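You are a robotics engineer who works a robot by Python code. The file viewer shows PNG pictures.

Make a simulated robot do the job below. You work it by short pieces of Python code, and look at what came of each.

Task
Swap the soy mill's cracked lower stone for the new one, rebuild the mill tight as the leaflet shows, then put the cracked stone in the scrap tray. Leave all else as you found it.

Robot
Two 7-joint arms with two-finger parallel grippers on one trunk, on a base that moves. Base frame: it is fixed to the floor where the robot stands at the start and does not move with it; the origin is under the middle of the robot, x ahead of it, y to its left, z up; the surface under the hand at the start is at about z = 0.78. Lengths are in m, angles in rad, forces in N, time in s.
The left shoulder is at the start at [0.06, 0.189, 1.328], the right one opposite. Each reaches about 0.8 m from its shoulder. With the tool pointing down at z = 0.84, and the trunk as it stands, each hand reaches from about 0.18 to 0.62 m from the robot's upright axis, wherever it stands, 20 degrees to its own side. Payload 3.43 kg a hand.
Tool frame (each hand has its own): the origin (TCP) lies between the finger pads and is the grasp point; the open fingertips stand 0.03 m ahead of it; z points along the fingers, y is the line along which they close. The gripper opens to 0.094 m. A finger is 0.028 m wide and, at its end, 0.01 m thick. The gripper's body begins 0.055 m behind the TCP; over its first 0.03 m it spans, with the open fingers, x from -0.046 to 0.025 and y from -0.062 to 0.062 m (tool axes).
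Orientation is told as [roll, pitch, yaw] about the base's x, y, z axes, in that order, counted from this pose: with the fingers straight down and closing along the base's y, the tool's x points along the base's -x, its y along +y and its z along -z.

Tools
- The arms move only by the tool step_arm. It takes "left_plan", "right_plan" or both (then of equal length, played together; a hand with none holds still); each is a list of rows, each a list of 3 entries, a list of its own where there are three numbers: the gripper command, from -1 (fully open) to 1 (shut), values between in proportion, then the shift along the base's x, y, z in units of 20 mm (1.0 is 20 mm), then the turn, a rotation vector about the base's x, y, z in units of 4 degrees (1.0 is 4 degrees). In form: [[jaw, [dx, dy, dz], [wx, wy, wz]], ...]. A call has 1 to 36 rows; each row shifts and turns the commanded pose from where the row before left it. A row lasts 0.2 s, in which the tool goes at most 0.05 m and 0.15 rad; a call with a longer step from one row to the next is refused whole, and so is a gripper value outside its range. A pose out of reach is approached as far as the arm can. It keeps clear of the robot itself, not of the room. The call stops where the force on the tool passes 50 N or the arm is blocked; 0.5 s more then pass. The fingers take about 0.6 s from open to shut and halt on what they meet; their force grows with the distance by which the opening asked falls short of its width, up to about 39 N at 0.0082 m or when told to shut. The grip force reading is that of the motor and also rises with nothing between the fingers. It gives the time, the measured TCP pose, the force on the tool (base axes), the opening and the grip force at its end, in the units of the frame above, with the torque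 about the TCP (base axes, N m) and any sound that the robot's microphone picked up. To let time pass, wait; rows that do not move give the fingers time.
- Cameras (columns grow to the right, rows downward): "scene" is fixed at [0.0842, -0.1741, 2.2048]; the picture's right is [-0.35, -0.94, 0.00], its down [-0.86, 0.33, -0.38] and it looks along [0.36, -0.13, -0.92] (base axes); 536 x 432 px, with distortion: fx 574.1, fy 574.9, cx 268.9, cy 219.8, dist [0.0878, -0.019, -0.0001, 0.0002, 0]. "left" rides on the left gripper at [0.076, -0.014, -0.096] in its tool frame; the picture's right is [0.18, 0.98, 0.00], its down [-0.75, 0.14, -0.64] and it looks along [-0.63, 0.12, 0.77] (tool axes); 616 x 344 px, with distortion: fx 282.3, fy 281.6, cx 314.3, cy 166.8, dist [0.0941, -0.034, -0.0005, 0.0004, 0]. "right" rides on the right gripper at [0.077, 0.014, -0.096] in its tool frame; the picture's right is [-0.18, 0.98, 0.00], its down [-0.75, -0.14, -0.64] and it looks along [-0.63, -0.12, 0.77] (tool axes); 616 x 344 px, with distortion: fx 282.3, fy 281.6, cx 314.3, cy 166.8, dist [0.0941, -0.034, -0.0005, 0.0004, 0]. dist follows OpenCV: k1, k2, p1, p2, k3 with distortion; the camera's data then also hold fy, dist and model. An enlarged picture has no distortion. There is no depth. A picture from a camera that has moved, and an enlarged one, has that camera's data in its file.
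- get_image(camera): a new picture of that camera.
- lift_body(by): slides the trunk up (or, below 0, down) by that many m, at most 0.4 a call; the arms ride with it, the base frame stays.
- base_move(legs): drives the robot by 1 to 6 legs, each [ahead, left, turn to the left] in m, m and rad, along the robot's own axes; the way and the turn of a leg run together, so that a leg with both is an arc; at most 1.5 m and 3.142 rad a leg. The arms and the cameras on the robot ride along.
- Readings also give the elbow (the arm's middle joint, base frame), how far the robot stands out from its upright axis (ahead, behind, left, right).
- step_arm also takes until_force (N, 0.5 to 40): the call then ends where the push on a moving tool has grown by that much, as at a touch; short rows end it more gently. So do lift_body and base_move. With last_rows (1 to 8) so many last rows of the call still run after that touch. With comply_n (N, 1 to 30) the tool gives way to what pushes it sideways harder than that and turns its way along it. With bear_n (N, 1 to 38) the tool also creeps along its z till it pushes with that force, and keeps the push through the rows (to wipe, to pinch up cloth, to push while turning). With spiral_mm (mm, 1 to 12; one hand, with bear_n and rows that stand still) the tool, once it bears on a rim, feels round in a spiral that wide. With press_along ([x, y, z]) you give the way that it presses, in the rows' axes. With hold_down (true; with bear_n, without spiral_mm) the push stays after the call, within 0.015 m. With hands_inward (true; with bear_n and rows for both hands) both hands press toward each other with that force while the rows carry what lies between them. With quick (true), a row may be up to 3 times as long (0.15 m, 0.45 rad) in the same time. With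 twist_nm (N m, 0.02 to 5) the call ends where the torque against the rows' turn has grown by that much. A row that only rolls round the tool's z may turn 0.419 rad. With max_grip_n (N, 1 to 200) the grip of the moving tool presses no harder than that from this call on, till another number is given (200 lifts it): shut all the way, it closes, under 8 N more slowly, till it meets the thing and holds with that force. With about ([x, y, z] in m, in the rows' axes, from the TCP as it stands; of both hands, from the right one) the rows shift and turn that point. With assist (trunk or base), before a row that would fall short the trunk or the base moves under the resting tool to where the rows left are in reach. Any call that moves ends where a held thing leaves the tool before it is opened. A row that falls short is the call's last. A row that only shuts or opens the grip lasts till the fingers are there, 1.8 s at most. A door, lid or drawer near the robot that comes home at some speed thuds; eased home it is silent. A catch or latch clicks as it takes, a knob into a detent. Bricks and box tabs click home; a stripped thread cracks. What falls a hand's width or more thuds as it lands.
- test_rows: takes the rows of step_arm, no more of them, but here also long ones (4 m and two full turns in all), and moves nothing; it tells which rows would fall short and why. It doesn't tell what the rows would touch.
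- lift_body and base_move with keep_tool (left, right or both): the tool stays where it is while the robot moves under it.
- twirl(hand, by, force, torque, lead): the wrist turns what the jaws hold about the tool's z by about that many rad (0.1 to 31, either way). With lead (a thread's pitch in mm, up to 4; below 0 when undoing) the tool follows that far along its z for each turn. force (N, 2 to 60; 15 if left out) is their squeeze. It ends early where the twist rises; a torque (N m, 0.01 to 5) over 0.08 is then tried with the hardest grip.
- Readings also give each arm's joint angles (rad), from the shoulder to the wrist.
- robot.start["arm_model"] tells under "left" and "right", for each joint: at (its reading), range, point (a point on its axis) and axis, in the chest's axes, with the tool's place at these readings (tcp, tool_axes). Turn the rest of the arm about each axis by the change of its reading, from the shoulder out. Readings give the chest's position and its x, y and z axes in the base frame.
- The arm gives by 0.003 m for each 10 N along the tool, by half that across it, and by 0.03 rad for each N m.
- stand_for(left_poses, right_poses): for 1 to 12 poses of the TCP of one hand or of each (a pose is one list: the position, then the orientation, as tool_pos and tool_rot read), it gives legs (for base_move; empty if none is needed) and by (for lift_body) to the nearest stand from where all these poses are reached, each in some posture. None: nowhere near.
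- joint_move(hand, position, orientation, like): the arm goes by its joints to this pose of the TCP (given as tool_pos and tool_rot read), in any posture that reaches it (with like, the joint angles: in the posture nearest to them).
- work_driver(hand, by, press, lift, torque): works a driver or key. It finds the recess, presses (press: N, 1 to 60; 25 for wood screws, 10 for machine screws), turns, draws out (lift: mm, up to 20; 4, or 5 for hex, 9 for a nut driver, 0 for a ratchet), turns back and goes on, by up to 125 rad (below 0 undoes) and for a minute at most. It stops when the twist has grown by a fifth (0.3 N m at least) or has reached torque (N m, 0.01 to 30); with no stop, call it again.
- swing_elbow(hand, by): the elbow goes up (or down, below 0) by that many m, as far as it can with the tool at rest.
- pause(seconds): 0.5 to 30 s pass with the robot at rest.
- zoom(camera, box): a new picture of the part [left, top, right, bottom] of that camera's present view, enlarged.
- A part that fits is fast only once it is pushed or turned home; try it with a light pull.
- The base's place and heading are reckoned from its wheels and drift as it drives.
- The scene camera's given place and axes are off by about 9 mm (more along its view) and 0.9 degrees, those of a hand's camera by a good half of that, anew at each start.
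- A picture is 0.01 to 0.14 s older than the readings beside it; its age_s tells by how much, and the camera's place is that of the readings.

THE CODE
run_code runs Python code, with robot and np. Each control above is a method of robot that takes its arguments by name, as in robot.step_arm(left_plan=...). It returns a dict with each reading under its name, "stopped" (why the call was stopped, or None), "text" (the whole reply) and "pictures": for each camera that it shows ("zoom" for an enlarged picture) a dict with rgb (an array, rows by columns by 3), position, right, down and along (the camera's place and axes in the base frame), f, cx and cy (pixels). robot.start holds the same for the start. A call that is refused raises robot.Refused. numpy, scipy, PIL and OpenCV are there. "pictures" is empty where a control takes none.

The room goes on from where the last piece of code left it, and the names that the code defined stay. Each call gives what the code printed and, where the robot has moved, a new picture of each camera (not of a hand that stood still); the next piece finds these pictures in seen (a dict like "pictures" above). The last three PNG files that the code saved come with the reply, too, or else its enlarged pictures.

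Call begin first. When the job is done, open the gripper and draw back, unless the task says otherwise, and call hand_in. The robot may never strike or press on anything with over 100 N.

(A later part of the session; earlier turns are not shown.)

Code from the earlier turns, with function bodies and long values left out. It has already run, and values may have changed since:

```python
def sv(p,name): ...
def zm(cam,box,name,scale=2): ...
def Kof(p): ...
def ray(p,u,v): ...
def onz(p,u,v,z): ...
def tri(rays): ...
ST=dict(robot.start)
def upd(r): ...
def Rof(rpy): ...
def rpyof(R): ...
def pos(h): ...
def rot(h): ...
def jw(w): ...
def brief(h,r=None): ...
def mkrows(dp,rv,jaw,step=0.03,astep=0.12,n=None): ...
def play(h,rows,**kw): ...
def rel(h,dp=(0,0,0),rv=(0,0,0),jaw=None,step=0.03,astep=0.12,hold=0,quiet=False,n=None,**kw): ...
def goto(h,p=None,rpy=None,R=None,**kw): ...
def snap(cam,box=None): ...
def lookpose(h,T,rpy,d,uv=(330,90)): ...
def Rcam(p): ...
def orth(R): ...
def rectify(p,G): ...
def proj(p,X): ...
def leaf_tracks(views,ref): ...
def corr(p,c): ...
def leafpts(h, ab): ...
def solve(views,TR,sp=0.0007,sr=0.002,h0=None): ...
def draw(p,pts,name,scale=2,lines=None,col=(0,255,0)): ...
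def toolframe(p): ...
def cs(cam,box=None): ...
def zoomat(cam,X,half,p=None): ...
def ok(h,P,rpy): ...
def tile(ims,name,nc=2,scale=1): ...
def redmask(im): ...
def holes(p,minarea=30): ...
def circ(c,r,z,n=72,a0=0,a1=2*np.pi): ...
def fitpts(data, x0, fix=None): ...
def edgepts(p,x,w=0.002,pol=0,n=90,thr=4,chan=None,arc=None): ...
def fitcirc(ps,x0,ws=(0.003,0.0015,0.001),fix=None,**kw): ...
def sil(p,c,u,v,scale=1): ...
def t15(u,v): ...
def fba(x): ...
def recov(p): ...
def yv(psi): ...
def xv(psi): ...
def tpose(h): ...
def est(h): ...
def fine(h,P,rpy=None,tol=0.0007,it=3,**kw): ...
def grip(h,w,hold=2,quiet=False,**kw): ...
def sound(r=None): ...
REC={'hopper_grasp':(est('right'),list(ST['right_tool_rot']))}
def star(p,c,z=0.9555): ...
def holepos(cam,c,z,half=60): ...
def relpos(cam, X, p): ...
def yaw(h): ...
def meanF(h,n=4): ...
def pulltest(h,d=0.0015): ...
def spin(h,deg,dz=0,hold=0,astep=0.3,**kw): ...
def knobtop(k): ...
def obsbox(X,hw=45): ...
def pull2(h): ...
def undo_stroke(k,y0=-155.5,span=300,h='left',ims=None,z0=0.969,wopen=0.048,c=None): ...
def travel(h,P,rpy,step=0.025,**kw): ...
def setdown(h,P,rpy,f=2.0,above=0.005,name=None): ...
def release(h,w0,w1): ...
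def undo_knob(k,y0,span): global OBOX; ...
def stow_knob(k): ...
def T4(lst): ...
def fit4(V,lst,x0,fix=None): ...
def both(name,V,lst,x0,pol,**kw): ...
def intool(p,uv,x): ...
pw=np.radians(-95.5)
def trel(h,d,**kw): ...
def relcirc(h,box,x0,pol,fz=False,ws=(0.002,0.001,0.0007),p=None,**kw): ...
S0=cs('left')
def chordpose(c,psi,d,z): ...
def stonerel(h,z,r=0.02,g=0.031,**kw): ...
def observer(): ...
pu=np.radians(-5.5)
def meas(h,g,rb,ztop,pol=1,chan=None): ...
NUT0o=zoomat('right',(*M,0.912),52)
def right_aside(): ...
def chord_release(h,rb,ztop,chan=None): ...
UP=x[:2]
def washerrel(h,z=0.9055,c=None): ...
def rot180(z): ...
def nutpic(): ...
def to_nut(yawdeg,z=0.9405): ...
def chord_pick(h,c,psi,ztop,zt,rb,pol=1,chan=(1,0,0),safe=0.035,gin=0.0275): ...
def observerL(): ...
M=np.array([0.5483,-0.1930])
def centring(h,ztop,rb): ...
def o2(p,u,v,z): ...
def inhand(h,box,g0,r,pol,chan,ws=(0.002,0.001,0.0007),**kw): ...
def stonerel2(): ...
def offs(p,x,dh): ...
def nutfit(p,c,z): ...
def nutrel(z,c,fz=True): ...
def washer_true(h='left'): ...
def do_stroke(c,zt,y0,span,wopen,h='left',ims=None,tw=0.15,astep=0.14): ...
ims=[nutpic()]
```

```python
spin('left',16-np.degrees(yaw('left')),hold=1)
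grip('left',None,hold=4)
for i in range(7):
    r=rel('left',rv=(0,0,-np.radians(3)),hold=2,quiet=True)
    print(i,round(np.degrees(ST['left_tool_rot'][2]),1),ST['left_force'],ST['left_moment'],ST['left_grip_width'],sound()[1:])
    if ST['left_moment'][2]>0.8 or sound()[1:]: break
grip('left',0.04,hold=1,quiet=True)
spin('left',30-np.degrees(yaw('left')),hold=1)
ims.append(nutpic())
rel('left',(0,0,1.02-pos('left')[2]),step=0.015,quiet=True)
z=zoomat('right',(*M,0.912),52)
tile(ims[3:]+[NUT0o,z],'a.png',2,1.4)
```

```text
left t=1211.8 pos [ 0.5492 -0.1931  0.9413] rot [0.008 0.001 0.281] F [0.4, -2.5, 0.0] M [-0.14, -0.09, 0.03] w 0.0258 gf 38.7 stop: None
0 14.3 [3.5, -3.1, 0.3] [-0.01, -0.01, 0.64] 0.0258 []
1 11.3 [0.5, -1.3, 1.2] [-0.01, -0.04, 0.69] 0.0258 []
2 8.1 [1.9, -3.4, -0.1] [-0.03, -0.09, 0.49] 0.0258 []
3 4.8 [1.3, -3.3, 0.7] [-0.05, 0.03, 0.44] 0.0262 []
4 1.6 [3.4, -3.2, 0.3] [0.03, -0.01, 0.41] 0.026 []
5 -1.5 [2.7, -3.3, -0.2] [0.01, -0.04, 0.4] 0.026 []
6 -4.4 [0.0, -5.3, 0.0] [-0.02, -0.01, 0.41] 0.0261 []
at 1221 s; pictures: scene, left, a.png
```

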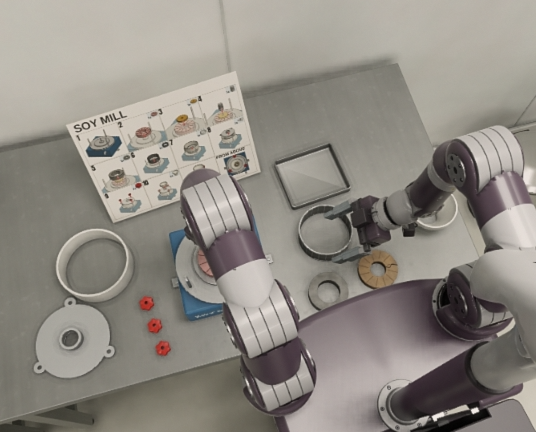

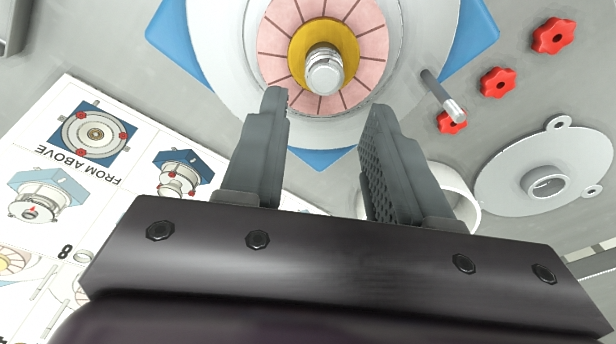

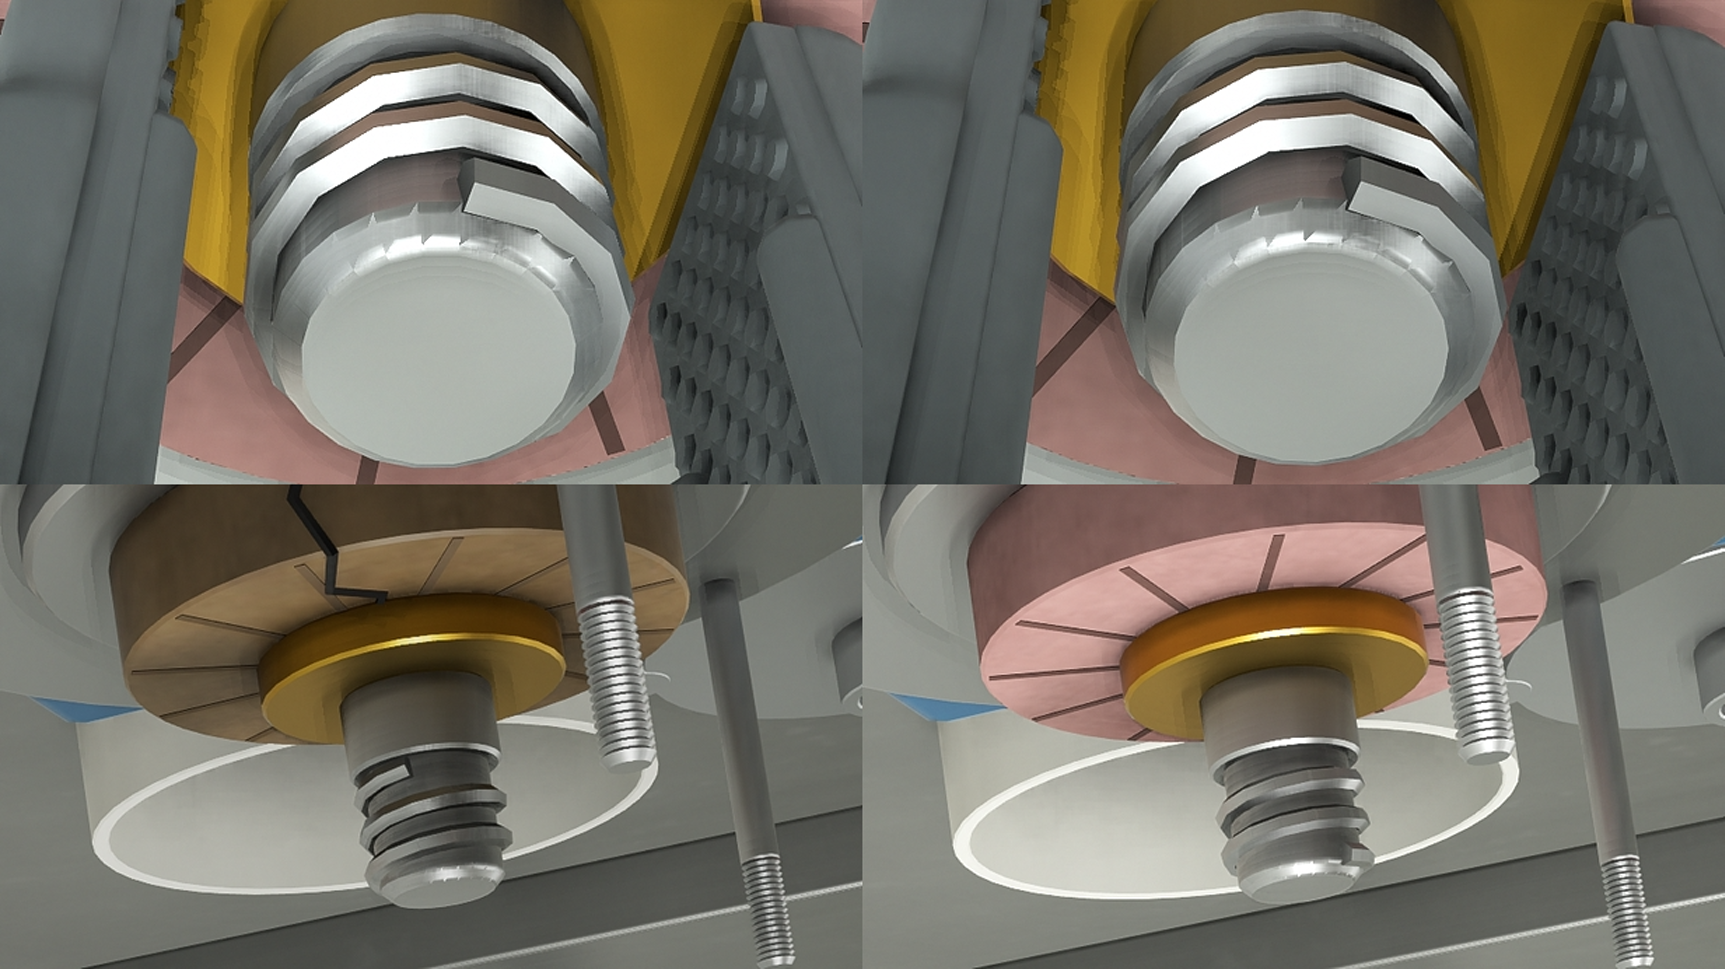

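```python
right_aside()
travel('left',(0.48,-0.35,1.02),(0,0,pu),jaw=-1)
travel('left',(UP[0]+0.035,UP[1]-0.003,0.98),(0,0,pu))
d,ims=chord_pick('left',UP,pu,0.8055,0.8135,0.0293,chan=None,gin=0.0275)
rel('left',(0,0,0.009),step=0.003,hold=3)
d,p,x=meas('left',0.028,0.0293,0.8145)
tile(ims+[p],'a.png',2,1.4)
```

```text
fine left err mm [0.0022 0.23   0.7001] rot [0.001, 0.0, -0.102] F [0.5, 0.0, 0.2] j [-0.745, 0.738, 0.838, 1.545, -0.079, 0.019, 0.721]
centre [ 0.3978 -0.4226  0.8049] in tool mm [34.9004 -0.6285 43.7111] 0.04 121
centre [ 0.3978 -0.4243  0.8061] in tool mm [35.6866 -0.0665  7.3022] 0.04 134
left t=1237.5 pos [ 0.4257 -0.4261  0.814 ] rot [ 0.001  0.002 -0.102] F [0.3, 0.1, 0.3] M [0.0, 0.0, 0.0] w 0.0941 gf 0.0 stop: None
centre [ 0.398  -0.4236  0.8054] in tool mm [28.2447 -0.5112  7.0028] 0.11 158
left t=1239.1 pos [ 0.425  -0.4257  0.8128] rot [-0.001  0.002 -0.102] F [-0.1, 0.1, -0.6] M [0.07, 0.02, 0.01] w 0.0916 gf 38.7 stop: None
centre [ 0.3962 -0.4227  0.8056] in tool mm [28.2381  0.0169  6.9473] 0.11 161
left t=1241.2 pos [ 0.4258 -0.4263  0.8218] rot [-0.001  0.002 -0.102] F [0.6, -0.6, -3.4] M [0.0, -0.08, 0.0] w 0.0916 gf 38.7 stop: None
centre [ 0.3962 -0.4229  0.8147] in tool mm [28.2475 -0.0099  6.9688] 0.12 154
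at 1241 s; pictures: scene, right, left, a.png
```

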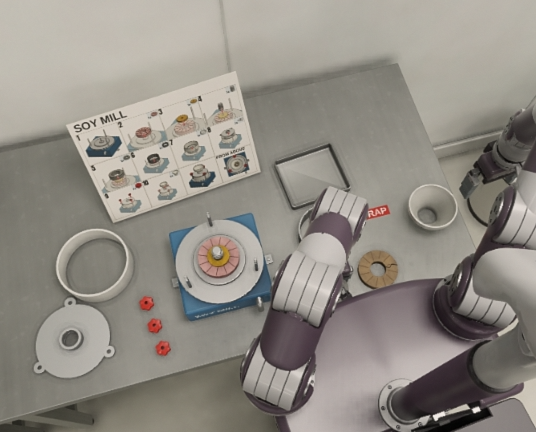

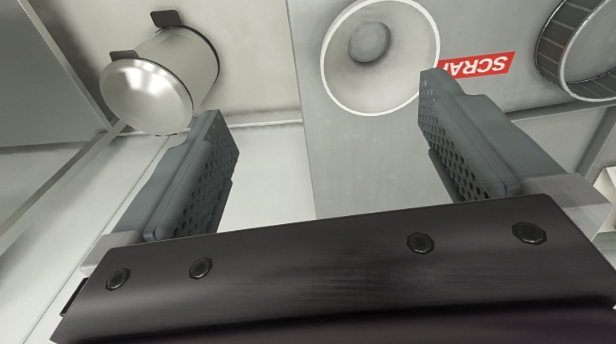

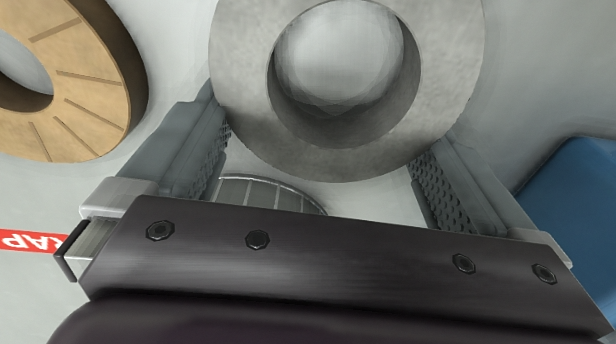

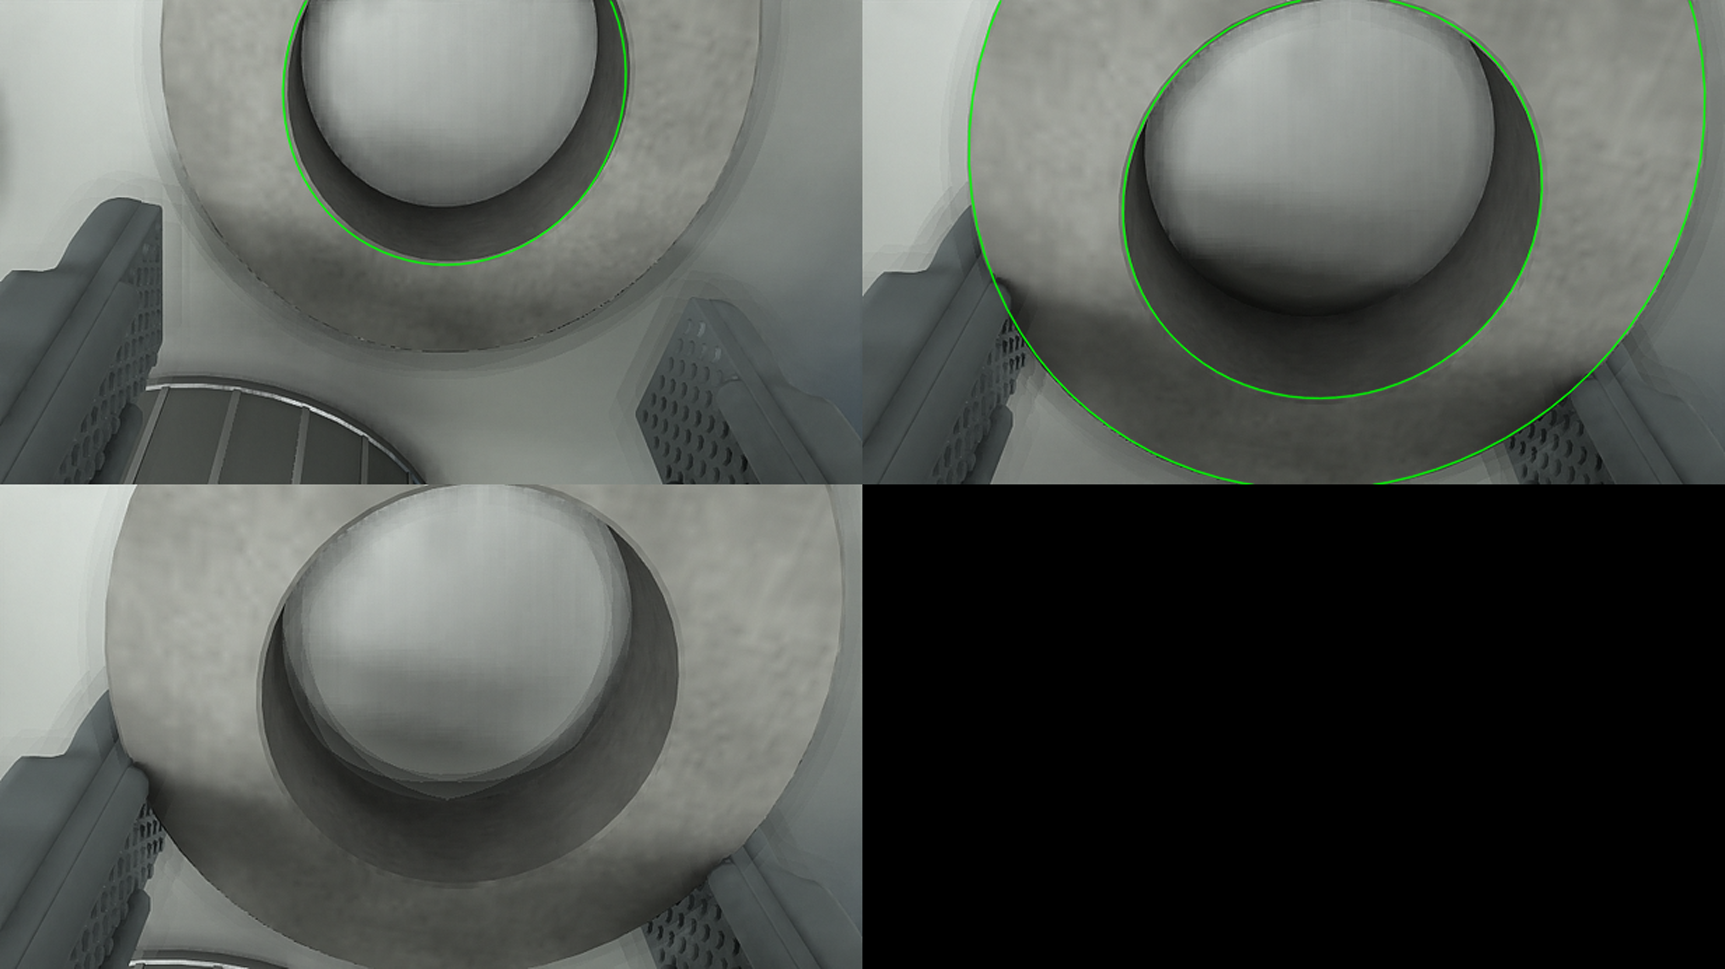

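```python
dU=d.copy()
rel('left',(0,0,1.01-pos('left')[2]),step=0.015,quiet=True)
Gu=np.array([*(M-dU[0]*xv(pu)-dU[1]*yv(pu)),0.9236+dU[2]])
travel('left',(Gu[0],Gu[1],1.01),(0,0,pu),step=0.015)
observer()
fine('left',Gu+[0,0,0.05],(0,0,pu),step=0.01)
r=rel('left',(0,0,-0.038),step=0.004,until_force=3,hold=1);assert not r['stopped']
fine('left',Gu+[0,0,0.012],(0,0,pu))
d,p,x=meas('left',0.028,0.0293,0.9356);dU=d.copy()
xn,e_,n_=fitcirc([p],[*M,0.009,0.94],pol=0,fix={2:0.009,3:0.94},ws=(0.002,0.001,0.0006),n=120);print(xn,e_,n_,(xn[:2]-x[:2])*1000)
xw,e_,n_=fitcirc([p],[*M,0.0268,0.9045],pol=-1,fix={2:0.0268,3:0.9045},ws=(0.002,0.001,0.0006),n=120,chan=(1,0,-1));print(xw,e_,n_,(xw[:2]-x[:2])*1000)
draw(p,[],'a.png',2,[circ(x,0.0293,x[3]),circ(xn,0.009,0.94),circ(xw,0.0268,0.9045)])
sv(zoomat('right',(*M,0.91),60),'b.png')
```

```text
[ 0.4551 -0.4614  1.0269]
right t=1252.5 pos [ 0.4554 -0.4591  1.0253] rot [-0.006 -0.799  1.35 ] F [0.1, -0.3, 0.3] M [0.03, 0.01, 0.01] w 0.0943 gf 0.0 stop: None
[0.031, 0.035, 0.93, 2.091, 1.686, 0.787, -3.028]
fine left err mm [-0.4885  0.8754  0.1125] rot [-0.001, 0.0, -0.093] F [0.3, 0.6, -2.6] j [0.061, 0.552, 0.351, 1.831, 0.007, 0.405, -0.162]
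left t=1257.1 pos [ 0.5762 -0.196   0.9429] rot [-0.003  0.    -0.093] F [0.3, -0.1, -3.9] M [-0.01, -0.11, -0.03] w 0.0916 gf 39.0 stop: None
fine left err mm [ 1.9466 -0.5275 -0.3375] rot [0.001, 0.006, -0.093] F [0.1, -0.7, -3.7] j [0.058, 0.646, 0.386, 1.777, -0.01, 0.333, -0.145]
centre [ 0.5501 -0.1933  0.9342] in tool mm [27.9634  0.146   7.4278] 0.06 164
[ 0.549  -0.1936  0.009   0.94  ] 0.1 114 [-1.085  -0.2916]
[ 0.5481 -0.194   0.0268  0.9045] 0.14 60 [-2.0031 -0.6529]
at 1259 s; pictures: scene, right, left, a.png, b.png
```

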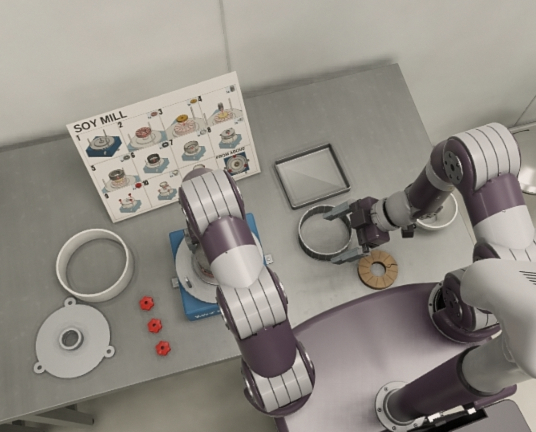

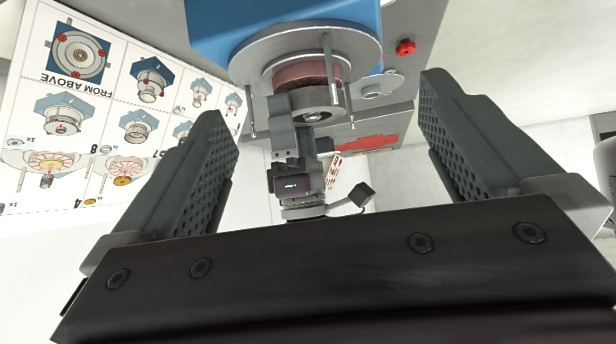

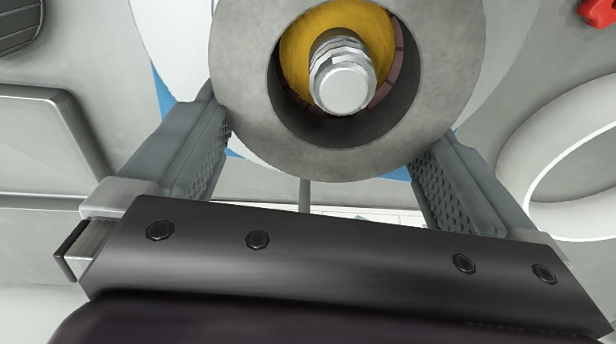

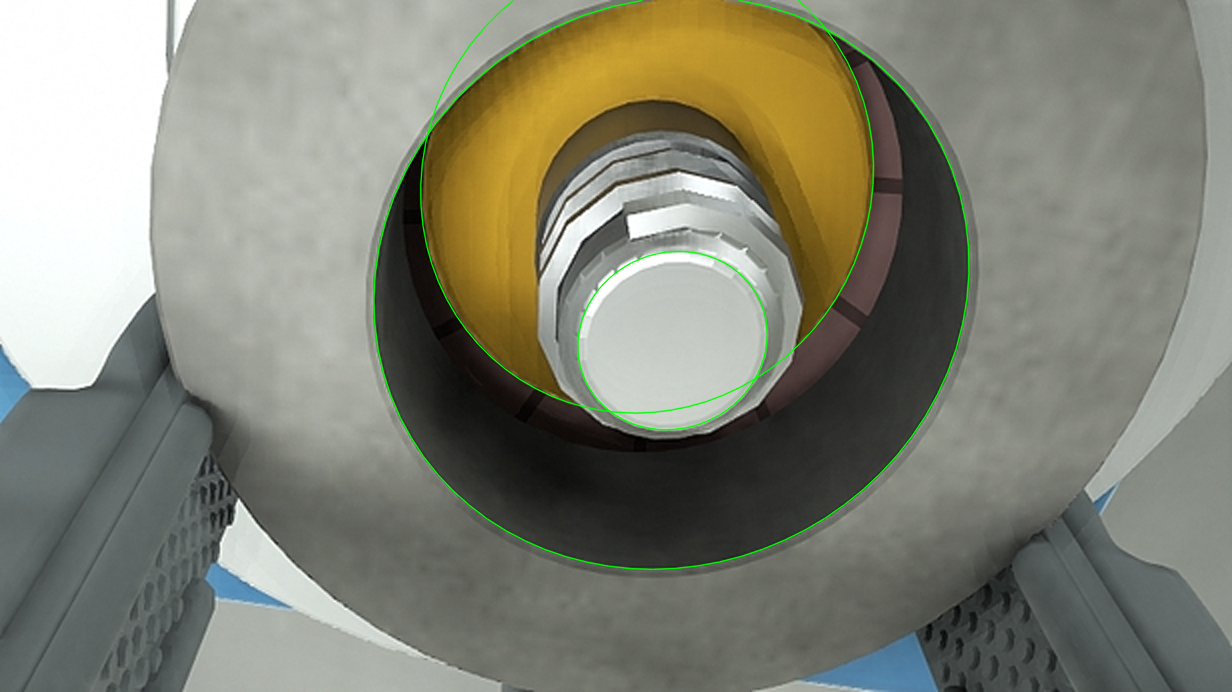

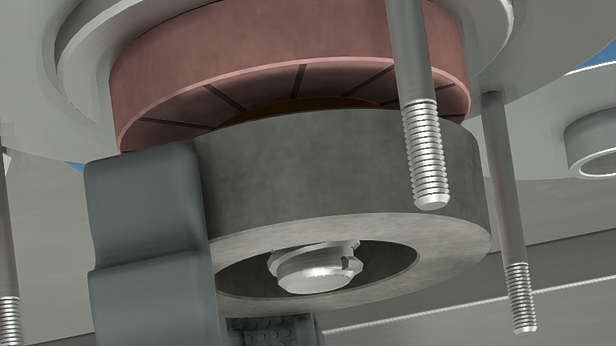

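```python
rel('left',(-0.0012,-0.0004,0),rv=(0,-0.004,0),hold=2,quiet=True)
def ucheck(z):
    d,p,x=meas('left',0.028,0.0293,z)
    xn,e_,n_=fitcirc([p],[*M,0.009,0.94],pol=0,fix={2:0.009,3:0.94},ws=(0.002,0.001,0.0006),n=120);print('nut-stone mm',(xn[:2]-x[:2])*1000,e_)
    return xn[:2]-x[:2],p
e,p=ucheck(0.935)
r=rel('left',(0,0,-0.0075),step=0.001,until_force=3,hold=1)
e,p=ucheck(0.928)
if np.abs(e).max()>0.0006 and not r['stopped']:
    rel('left',(e[0]*0.8,e[1]*0.8,0),hold=2,quiet=True);e,p=ucheck(0.928)
r=rel('left',(0,0,-0.008),step=0.001,until_force=5)
e,p=ucheck(0.924)
tile([p,zoomat('right',(*M,0.91),60)],'a.png',2,1.4)
```

```text
centre [ 0.5482 -0.1928  0.9342] in tool mm [27.9417  0.1698  7.4272] 0.04 164
nut-stone mm [0.577 0.061] 0.08
left t=1261.9 pos [ 0.5773 -0.1978  0.9349] rot [ 0.003  0.006 -0.095] F [-0.1, 0.4, -3.9] M [-0.04, -0.09, -0.03] w 0.0916 gf 38.8 stop: None
centre [ 0.5478 -0.1938  0.9289] in tool mm [27.9522  0.1679  7.4165] 0.07 164
nut-stone mm [2.3343 1.127 ] 0.15
centre [ 0.5481 -0.1933  0.9273] in tool mm [28.0305  0.1327  7.3859] 0.07 162
nut-stone mm [0.1789 0.1029] 0.22
left t=1264.7 pos [ 0.5792 -0.1972  0.9302] rot [ 0.002  0.    -0.096] F [0.2, -0.5, -3.5] M [-0.01, -0.08, 0.0] w 0.0916 gf 39.6 stop: stopped in row 7 (left hand): the force on the tool changed by as much as was asked; the commanded pose now lies on the row's line, as far along as the tool got
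centre [ 0.5485 -0.1929  0.9237] in tool mm [28.0157  0.1155  7.3409] 0.06 163
nut-stone mm [0.5305 0.2405] 0.17
at 1265 s; pictures: scene, left, a.png
```

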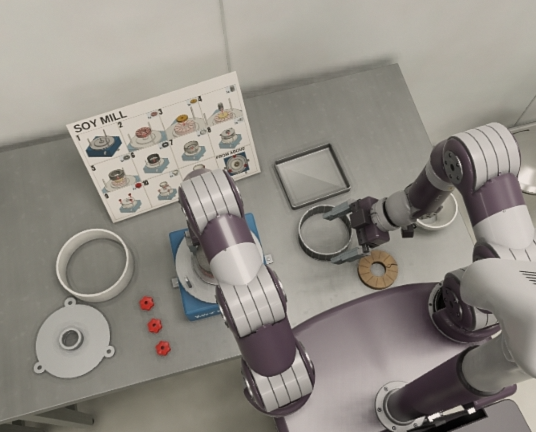

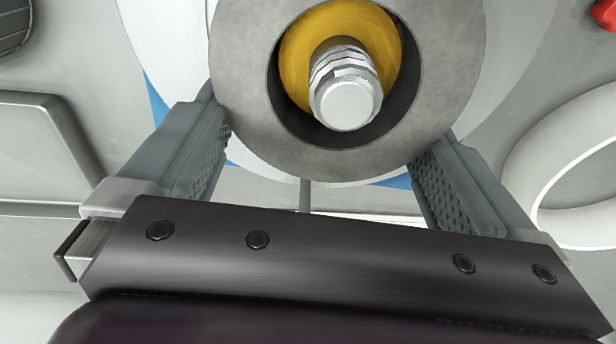

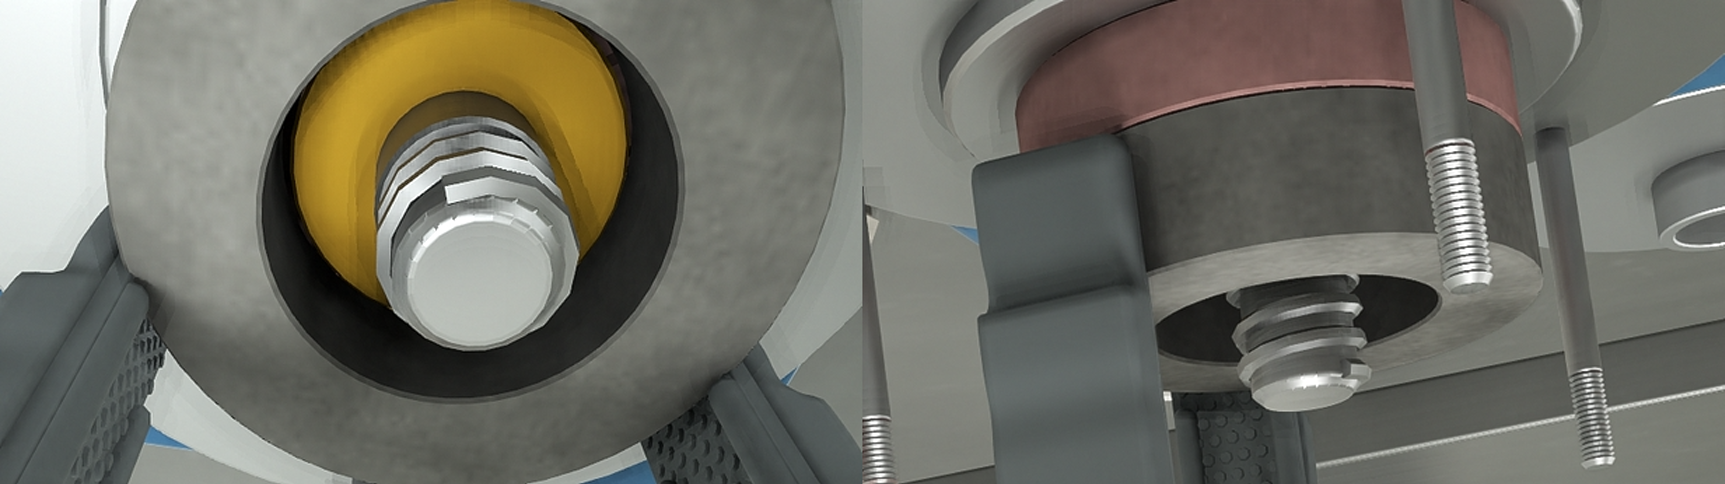

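```python
d,p,x=chord_release('left',0.0293,0.9236)
rel('left',(0,0,1.02-pos('left')[2]),step=0.02,quiet=True)
z=zoomat('right',(*M,0.90),70)
right_aside()
Ps=REC['sieve_place'][0]
travel('left',(Ps[0],Ps[1],1.02),(0,0,pw),jaw=jw(0.018))
travel('left',(Ps[0],Ps[1],0.93),(0,0,pw),hold=1)
SP=np.array([0.5453,-0.4745])
p=cs('left',[290,0,616,183])
d,p,x=relcirc('left',None,[*SP,0.066,0.83],1,p=p,ws=(0.003,0.0015,0.0008))
d2,p,x2=relcirc('left',None,[*SP,0.0695,0.83],-1,p=p,ws=(0.002,0.0008),fz=True)
tile([z,draw(p,[],None,1,[circ(x,0.066,x[3]),circ(x,0.0695,x[3])])],'a.png',1,2)
```

```text
centre [ 0.5495 -0.1938  0.9224] in tool mm [36.575  -1.0172 41.798 ] 0.04 118
centre [ 0.5445 -0.4751  0.8307] in tool mm [ -1.8142  65.4273 100.1975] 0.11 113
centre [ 0.5454 -0.4753  0.83  ] in tool mm [ -1.8619  66.3241 100.944 ] 0.39 110
at 1281 s; pictures: scene, right, left, a.png
```

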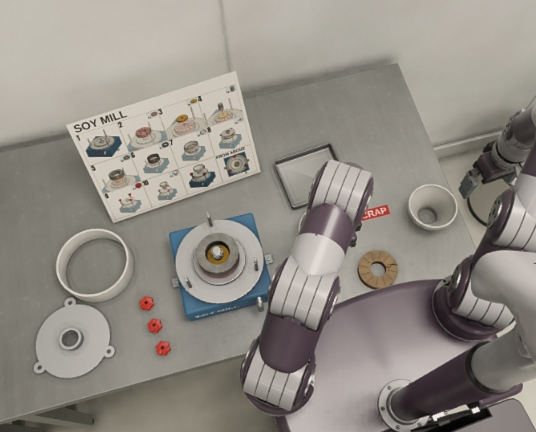

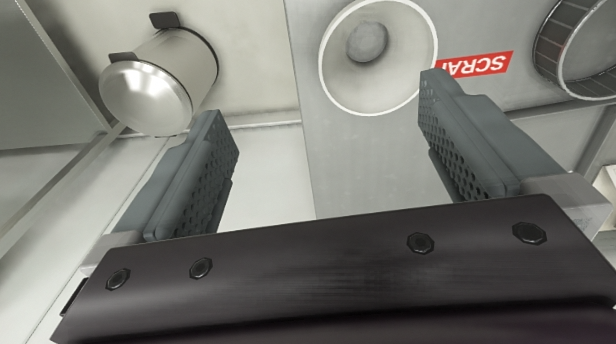

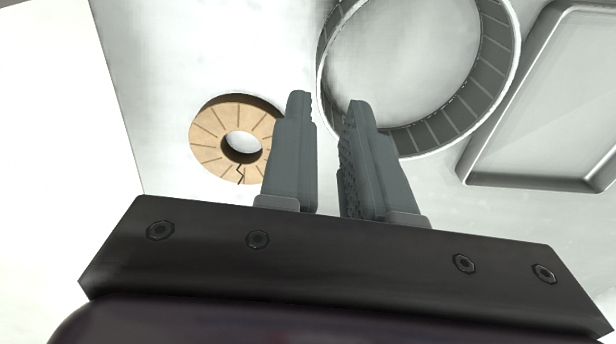

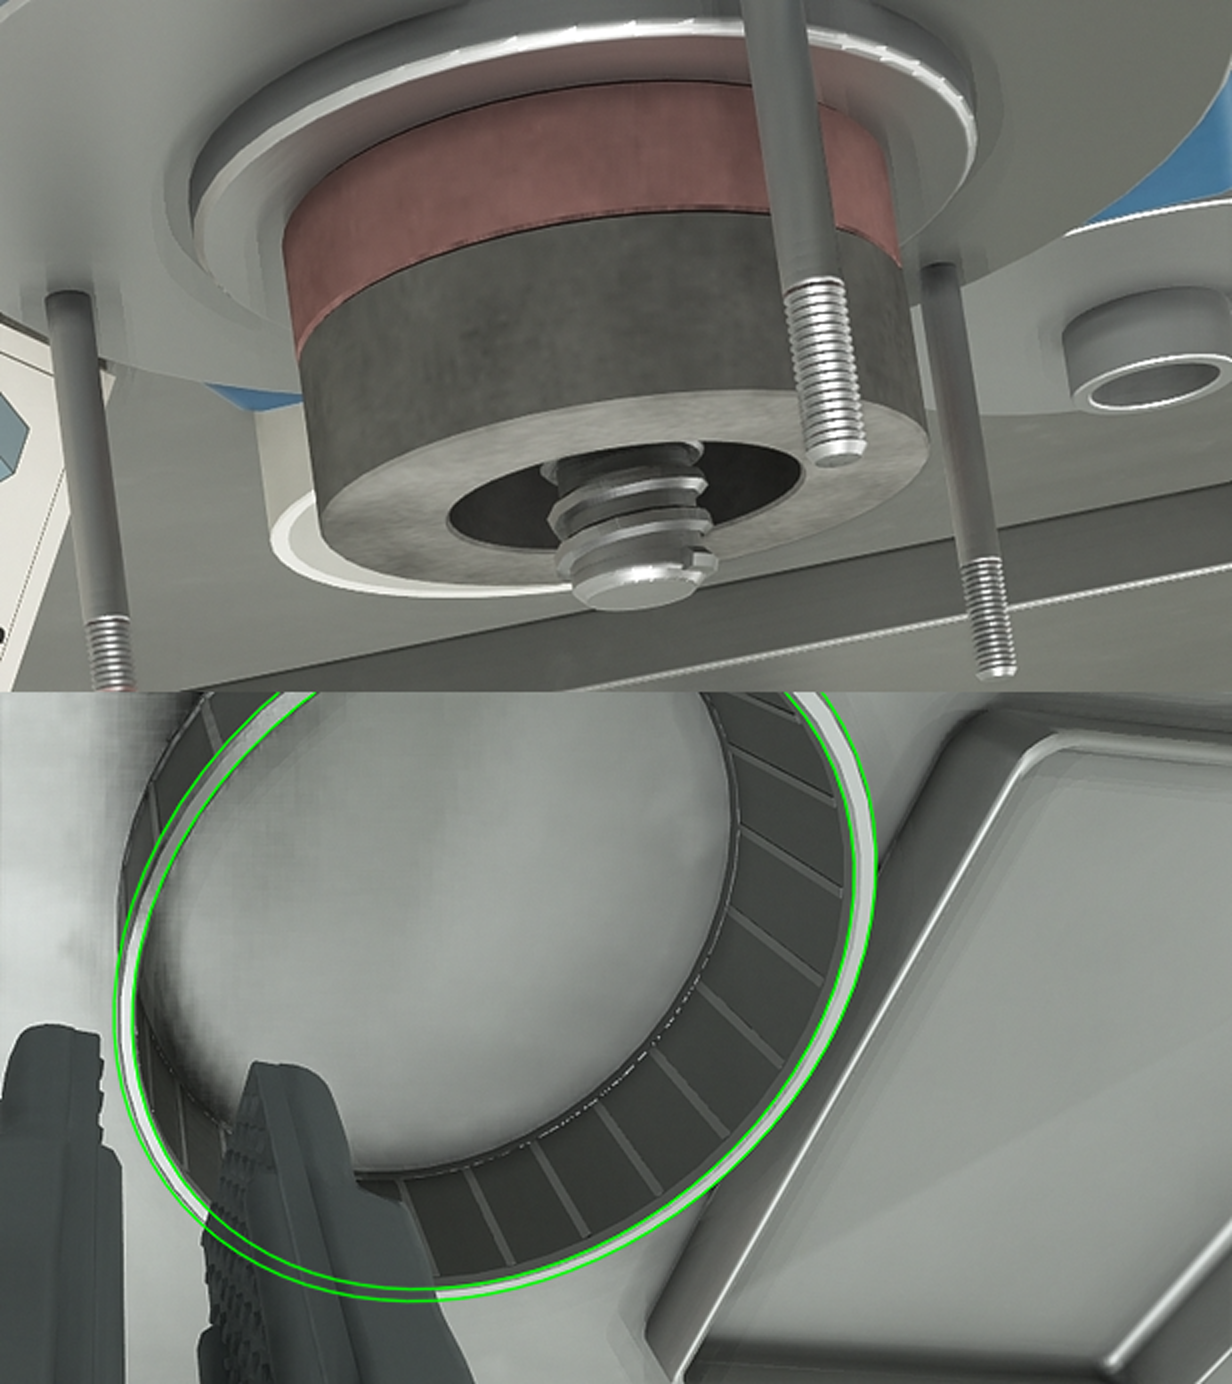

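```python
trel('left',(-0.0015,-0.0011,0),quiet=True)
rel('left',(0,0,-0.06),step=0.015,quiet=True)
r=rel('left',(0,0,0.8432-est('left')[2]),step=0.005,until_force=3,hold=1);assert not r['stopped']
def sieverel(z):
    p=cs('left',[300,0,616,230]);tp,tR=toolframe(p['raw']);cc=tp+tR@np.array([0,0.067,0.013])
    return relcirc('left',None,[cc[0],cc[1],0.066,cc[2]],1,p=p,ws=(0.003,0.0015,0.0008))
d,p,x=sieverel(0.83)
trel('left',(d[0]*0.8,(d[1]-0.067)*0.8,0),quiet=True,hold=1)
grip('left',0.009,hold=1,quiet=True)
grip('left',None,hold=4)
rel('left',(0,0,0.012),step=0.004,hold=2)
dS,p,x=sieverel(0.842)
tile([S0,cs('left'),draw(p,[],None,1,[circ(x,0.066,x[3]),circ(x,0.066,x[3]-0.05)])],'a.png',2,1.4)
```

```text
left t=1284.4 pos [ 0.4797 -0.4694  0.8426] rot [ 0.001  0.    -1.668] F [0.0, 0.3, -0.7] M [0.01, -0.01, 0.03] w 0.018 gf 0.1 stop: None
centre [ 0.5443 -0.475   0.831 ] in tool mm [ 0.6828 66.2153 11.3947] 0.13 119
left t=1287.1 pos [ 0.4785 -0.4689  0.8413] rot [-0.001  0.001 -1.668] F [0.4, 1.2, 0.4] M [-0.06, 0.04, -0.02] w 0.0041 gf 39.6 stop: None
left t=1288.2 pos [ 0.4781 -0.4691  0.8523] rot [ 0.003  0.    -1.666] F [0.1, 0.6, -1.0] M [0.05, 0.1, -0.02] w 0.0041 gf 39.2 stop: None
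centre [ 0.5442 -0.474   0.8409] in tool mm [ 0.3131 66.7601 11.4468] 0.18 99
at 1288 s; pictures: scene, left, a.png
```

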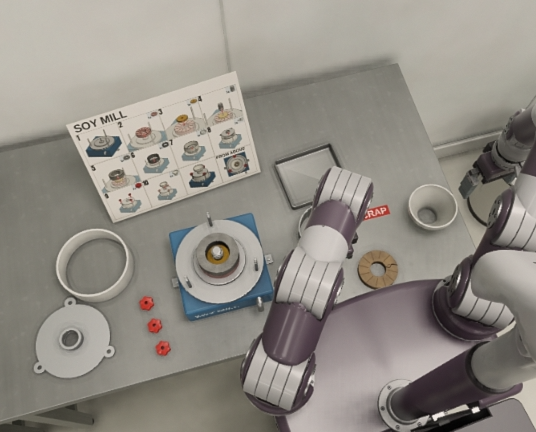

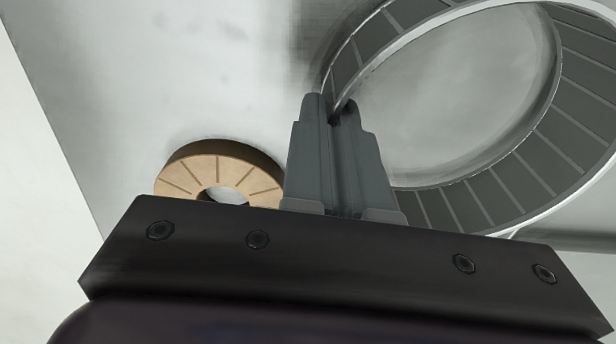

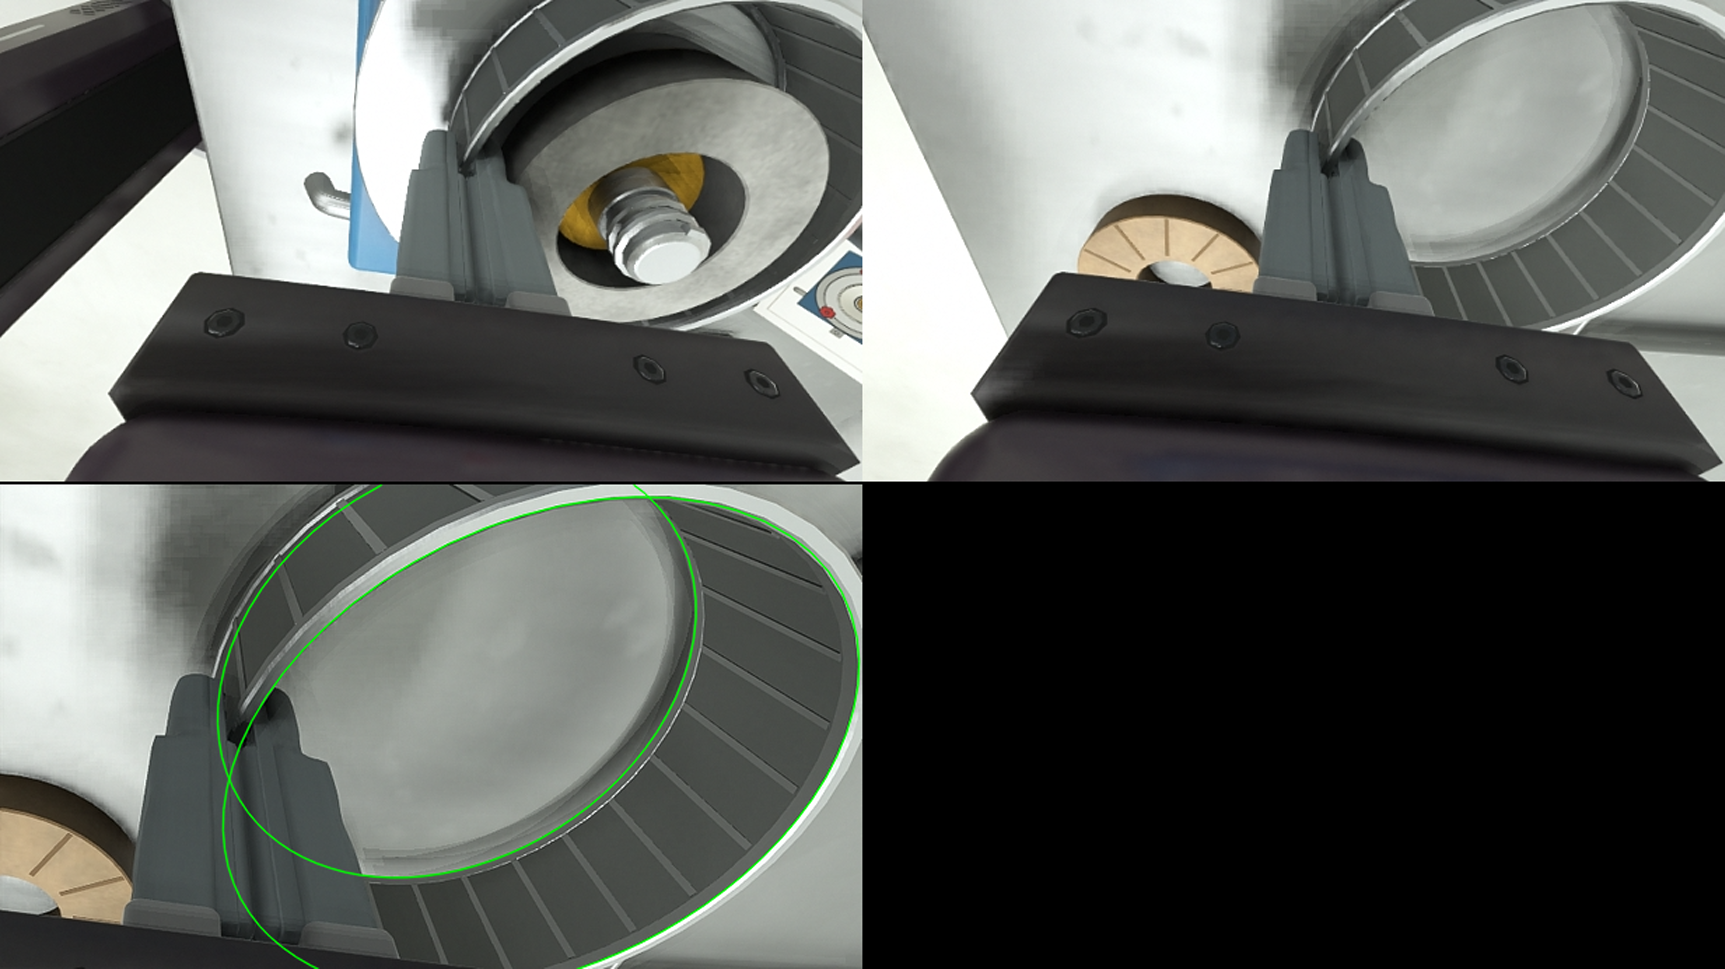

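```python
rel('left',(0,0,1.035-pos('left')[2]),step=0.02,quiet=True)
dS=np.array([0.0003,0.0672,0.0114])
Gs=np.array([*(M-dS[0]*xv(pw)-dS[1]*yv(pw)),0.9315])
travel('left',(Gs[0],Gs[1],1.035),(0,0,pw),step=0.02)
observer()
fine('left',Gs+[0,0,0.075],(0,0,pw),step=0.01,it=2)
r=rel('left',(0,0,-0.06),step=0.005,until_force=3,hold=1,quiet=True);assert not r['stopped']
fine('left',Gs+[0,0,0.014],(0,0,pw),it=2)
def ustonerel():
    p=cs('left',[330,0,616,200])
    d,p,x=relcirc('left',None,[*M,0.05,0.9238],-1,p=p,ws=(0.003,0.0015,0.0008))
    d2,p,x2=relcirc('left',None,[*x[:2],0.0293,x[3]-0.0007],1,p=p,ws=(0.002,0.001,0.0007))
    return (d+d2)/2,p,(x+x2)/2
d,p,x=ustonerel();e=offs(p,x,dS);print('e',e*1000)
if np.abs(e).max()>0.0005:
    rel('left',(e[0]*0.8,e[1]*0.8,0),hold=2,quiet=True);d,p,x=ustonerel();e=offs(p,x,dS);print('e',e*1000)
a=zoomat('right',(*M,0.90),80)
r=rel('left',(0,0,-0.018),step=0.001,until_force=4)
print(est('left'),meanF('left'))
tile([S0,cs('left'),a,zoomat('right',(*M,0.90),80)],'a.png',2,1.4)
```

```text
[ 0.4551 -0.4614  1.0269]
right t=1297.9 pos [ 0.4562 -0.4635  1.0281] rot [-0.005 -0.801  1.353] F [0.7, 0.0, 0.4] M [-0.01, 0.0, -0.03] w 0.0943 gf 0.1 stop: None
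[0.051, -0.007, 0.984, 2.054, 1.641, 0.789, -2.997]
fine left err mm [-0.3251 -0.6297  0.4049] rot [0.003, 0.0, -1.666] F [0.6, -0.3, -1.0] j [0.112, 0.504, 0.106, 2.367, 0.005, 0.162, -1.784]
fine left err mm [1.3688 1.1445 0.921 ] rot [-0.001, -0.002, -1.665] F [-0.4, -0.1, -1.2] j [0.115, 0.639, 0.218, 2.265, 0.037, 0.023, -1.82]
centre [ 0.5481 -0.1933  0.9256] in tool mm [-1.219  66.4548 20.9806] 0.13 95
centre [ 0.5494 -0.1938  0.9238] in tool mm [-1.5383 67.8226 22.7947] 0.11 179
e [-0.2403 -1.6591]
centre [ 0.5479 -0.1939  0.9249] in tool mm [ 0.0826 67.3    20.9337] 0.14 103
centre [ 0.5491 -0.1944  0.9233] in tool mm [-0.2808 68.461  22.5124] 0.11 180
e [ 0.5918 -0.4655]
left t=1308.3 pos [ 0.4831 -0.1871  0.9326] rot [-0.001  0.    -1.667] F [-0.2, 0.8, -0.4] M [0.07, 0.01, -0.02] w 0.0041 gf 39.6 stop: stopped in row 16 (left hand): the force on the tool changed by as much as was asked; the commanded pose now lies on the row's line, as far along as the tool got
[ 0.4823 -0.1869  0.9321] (array([ 0.6, -0.5, -0.3]), array([ 0.04,  0.03, -0.04]))
at 1309 s; pictures: scene, right, left, a.png
```

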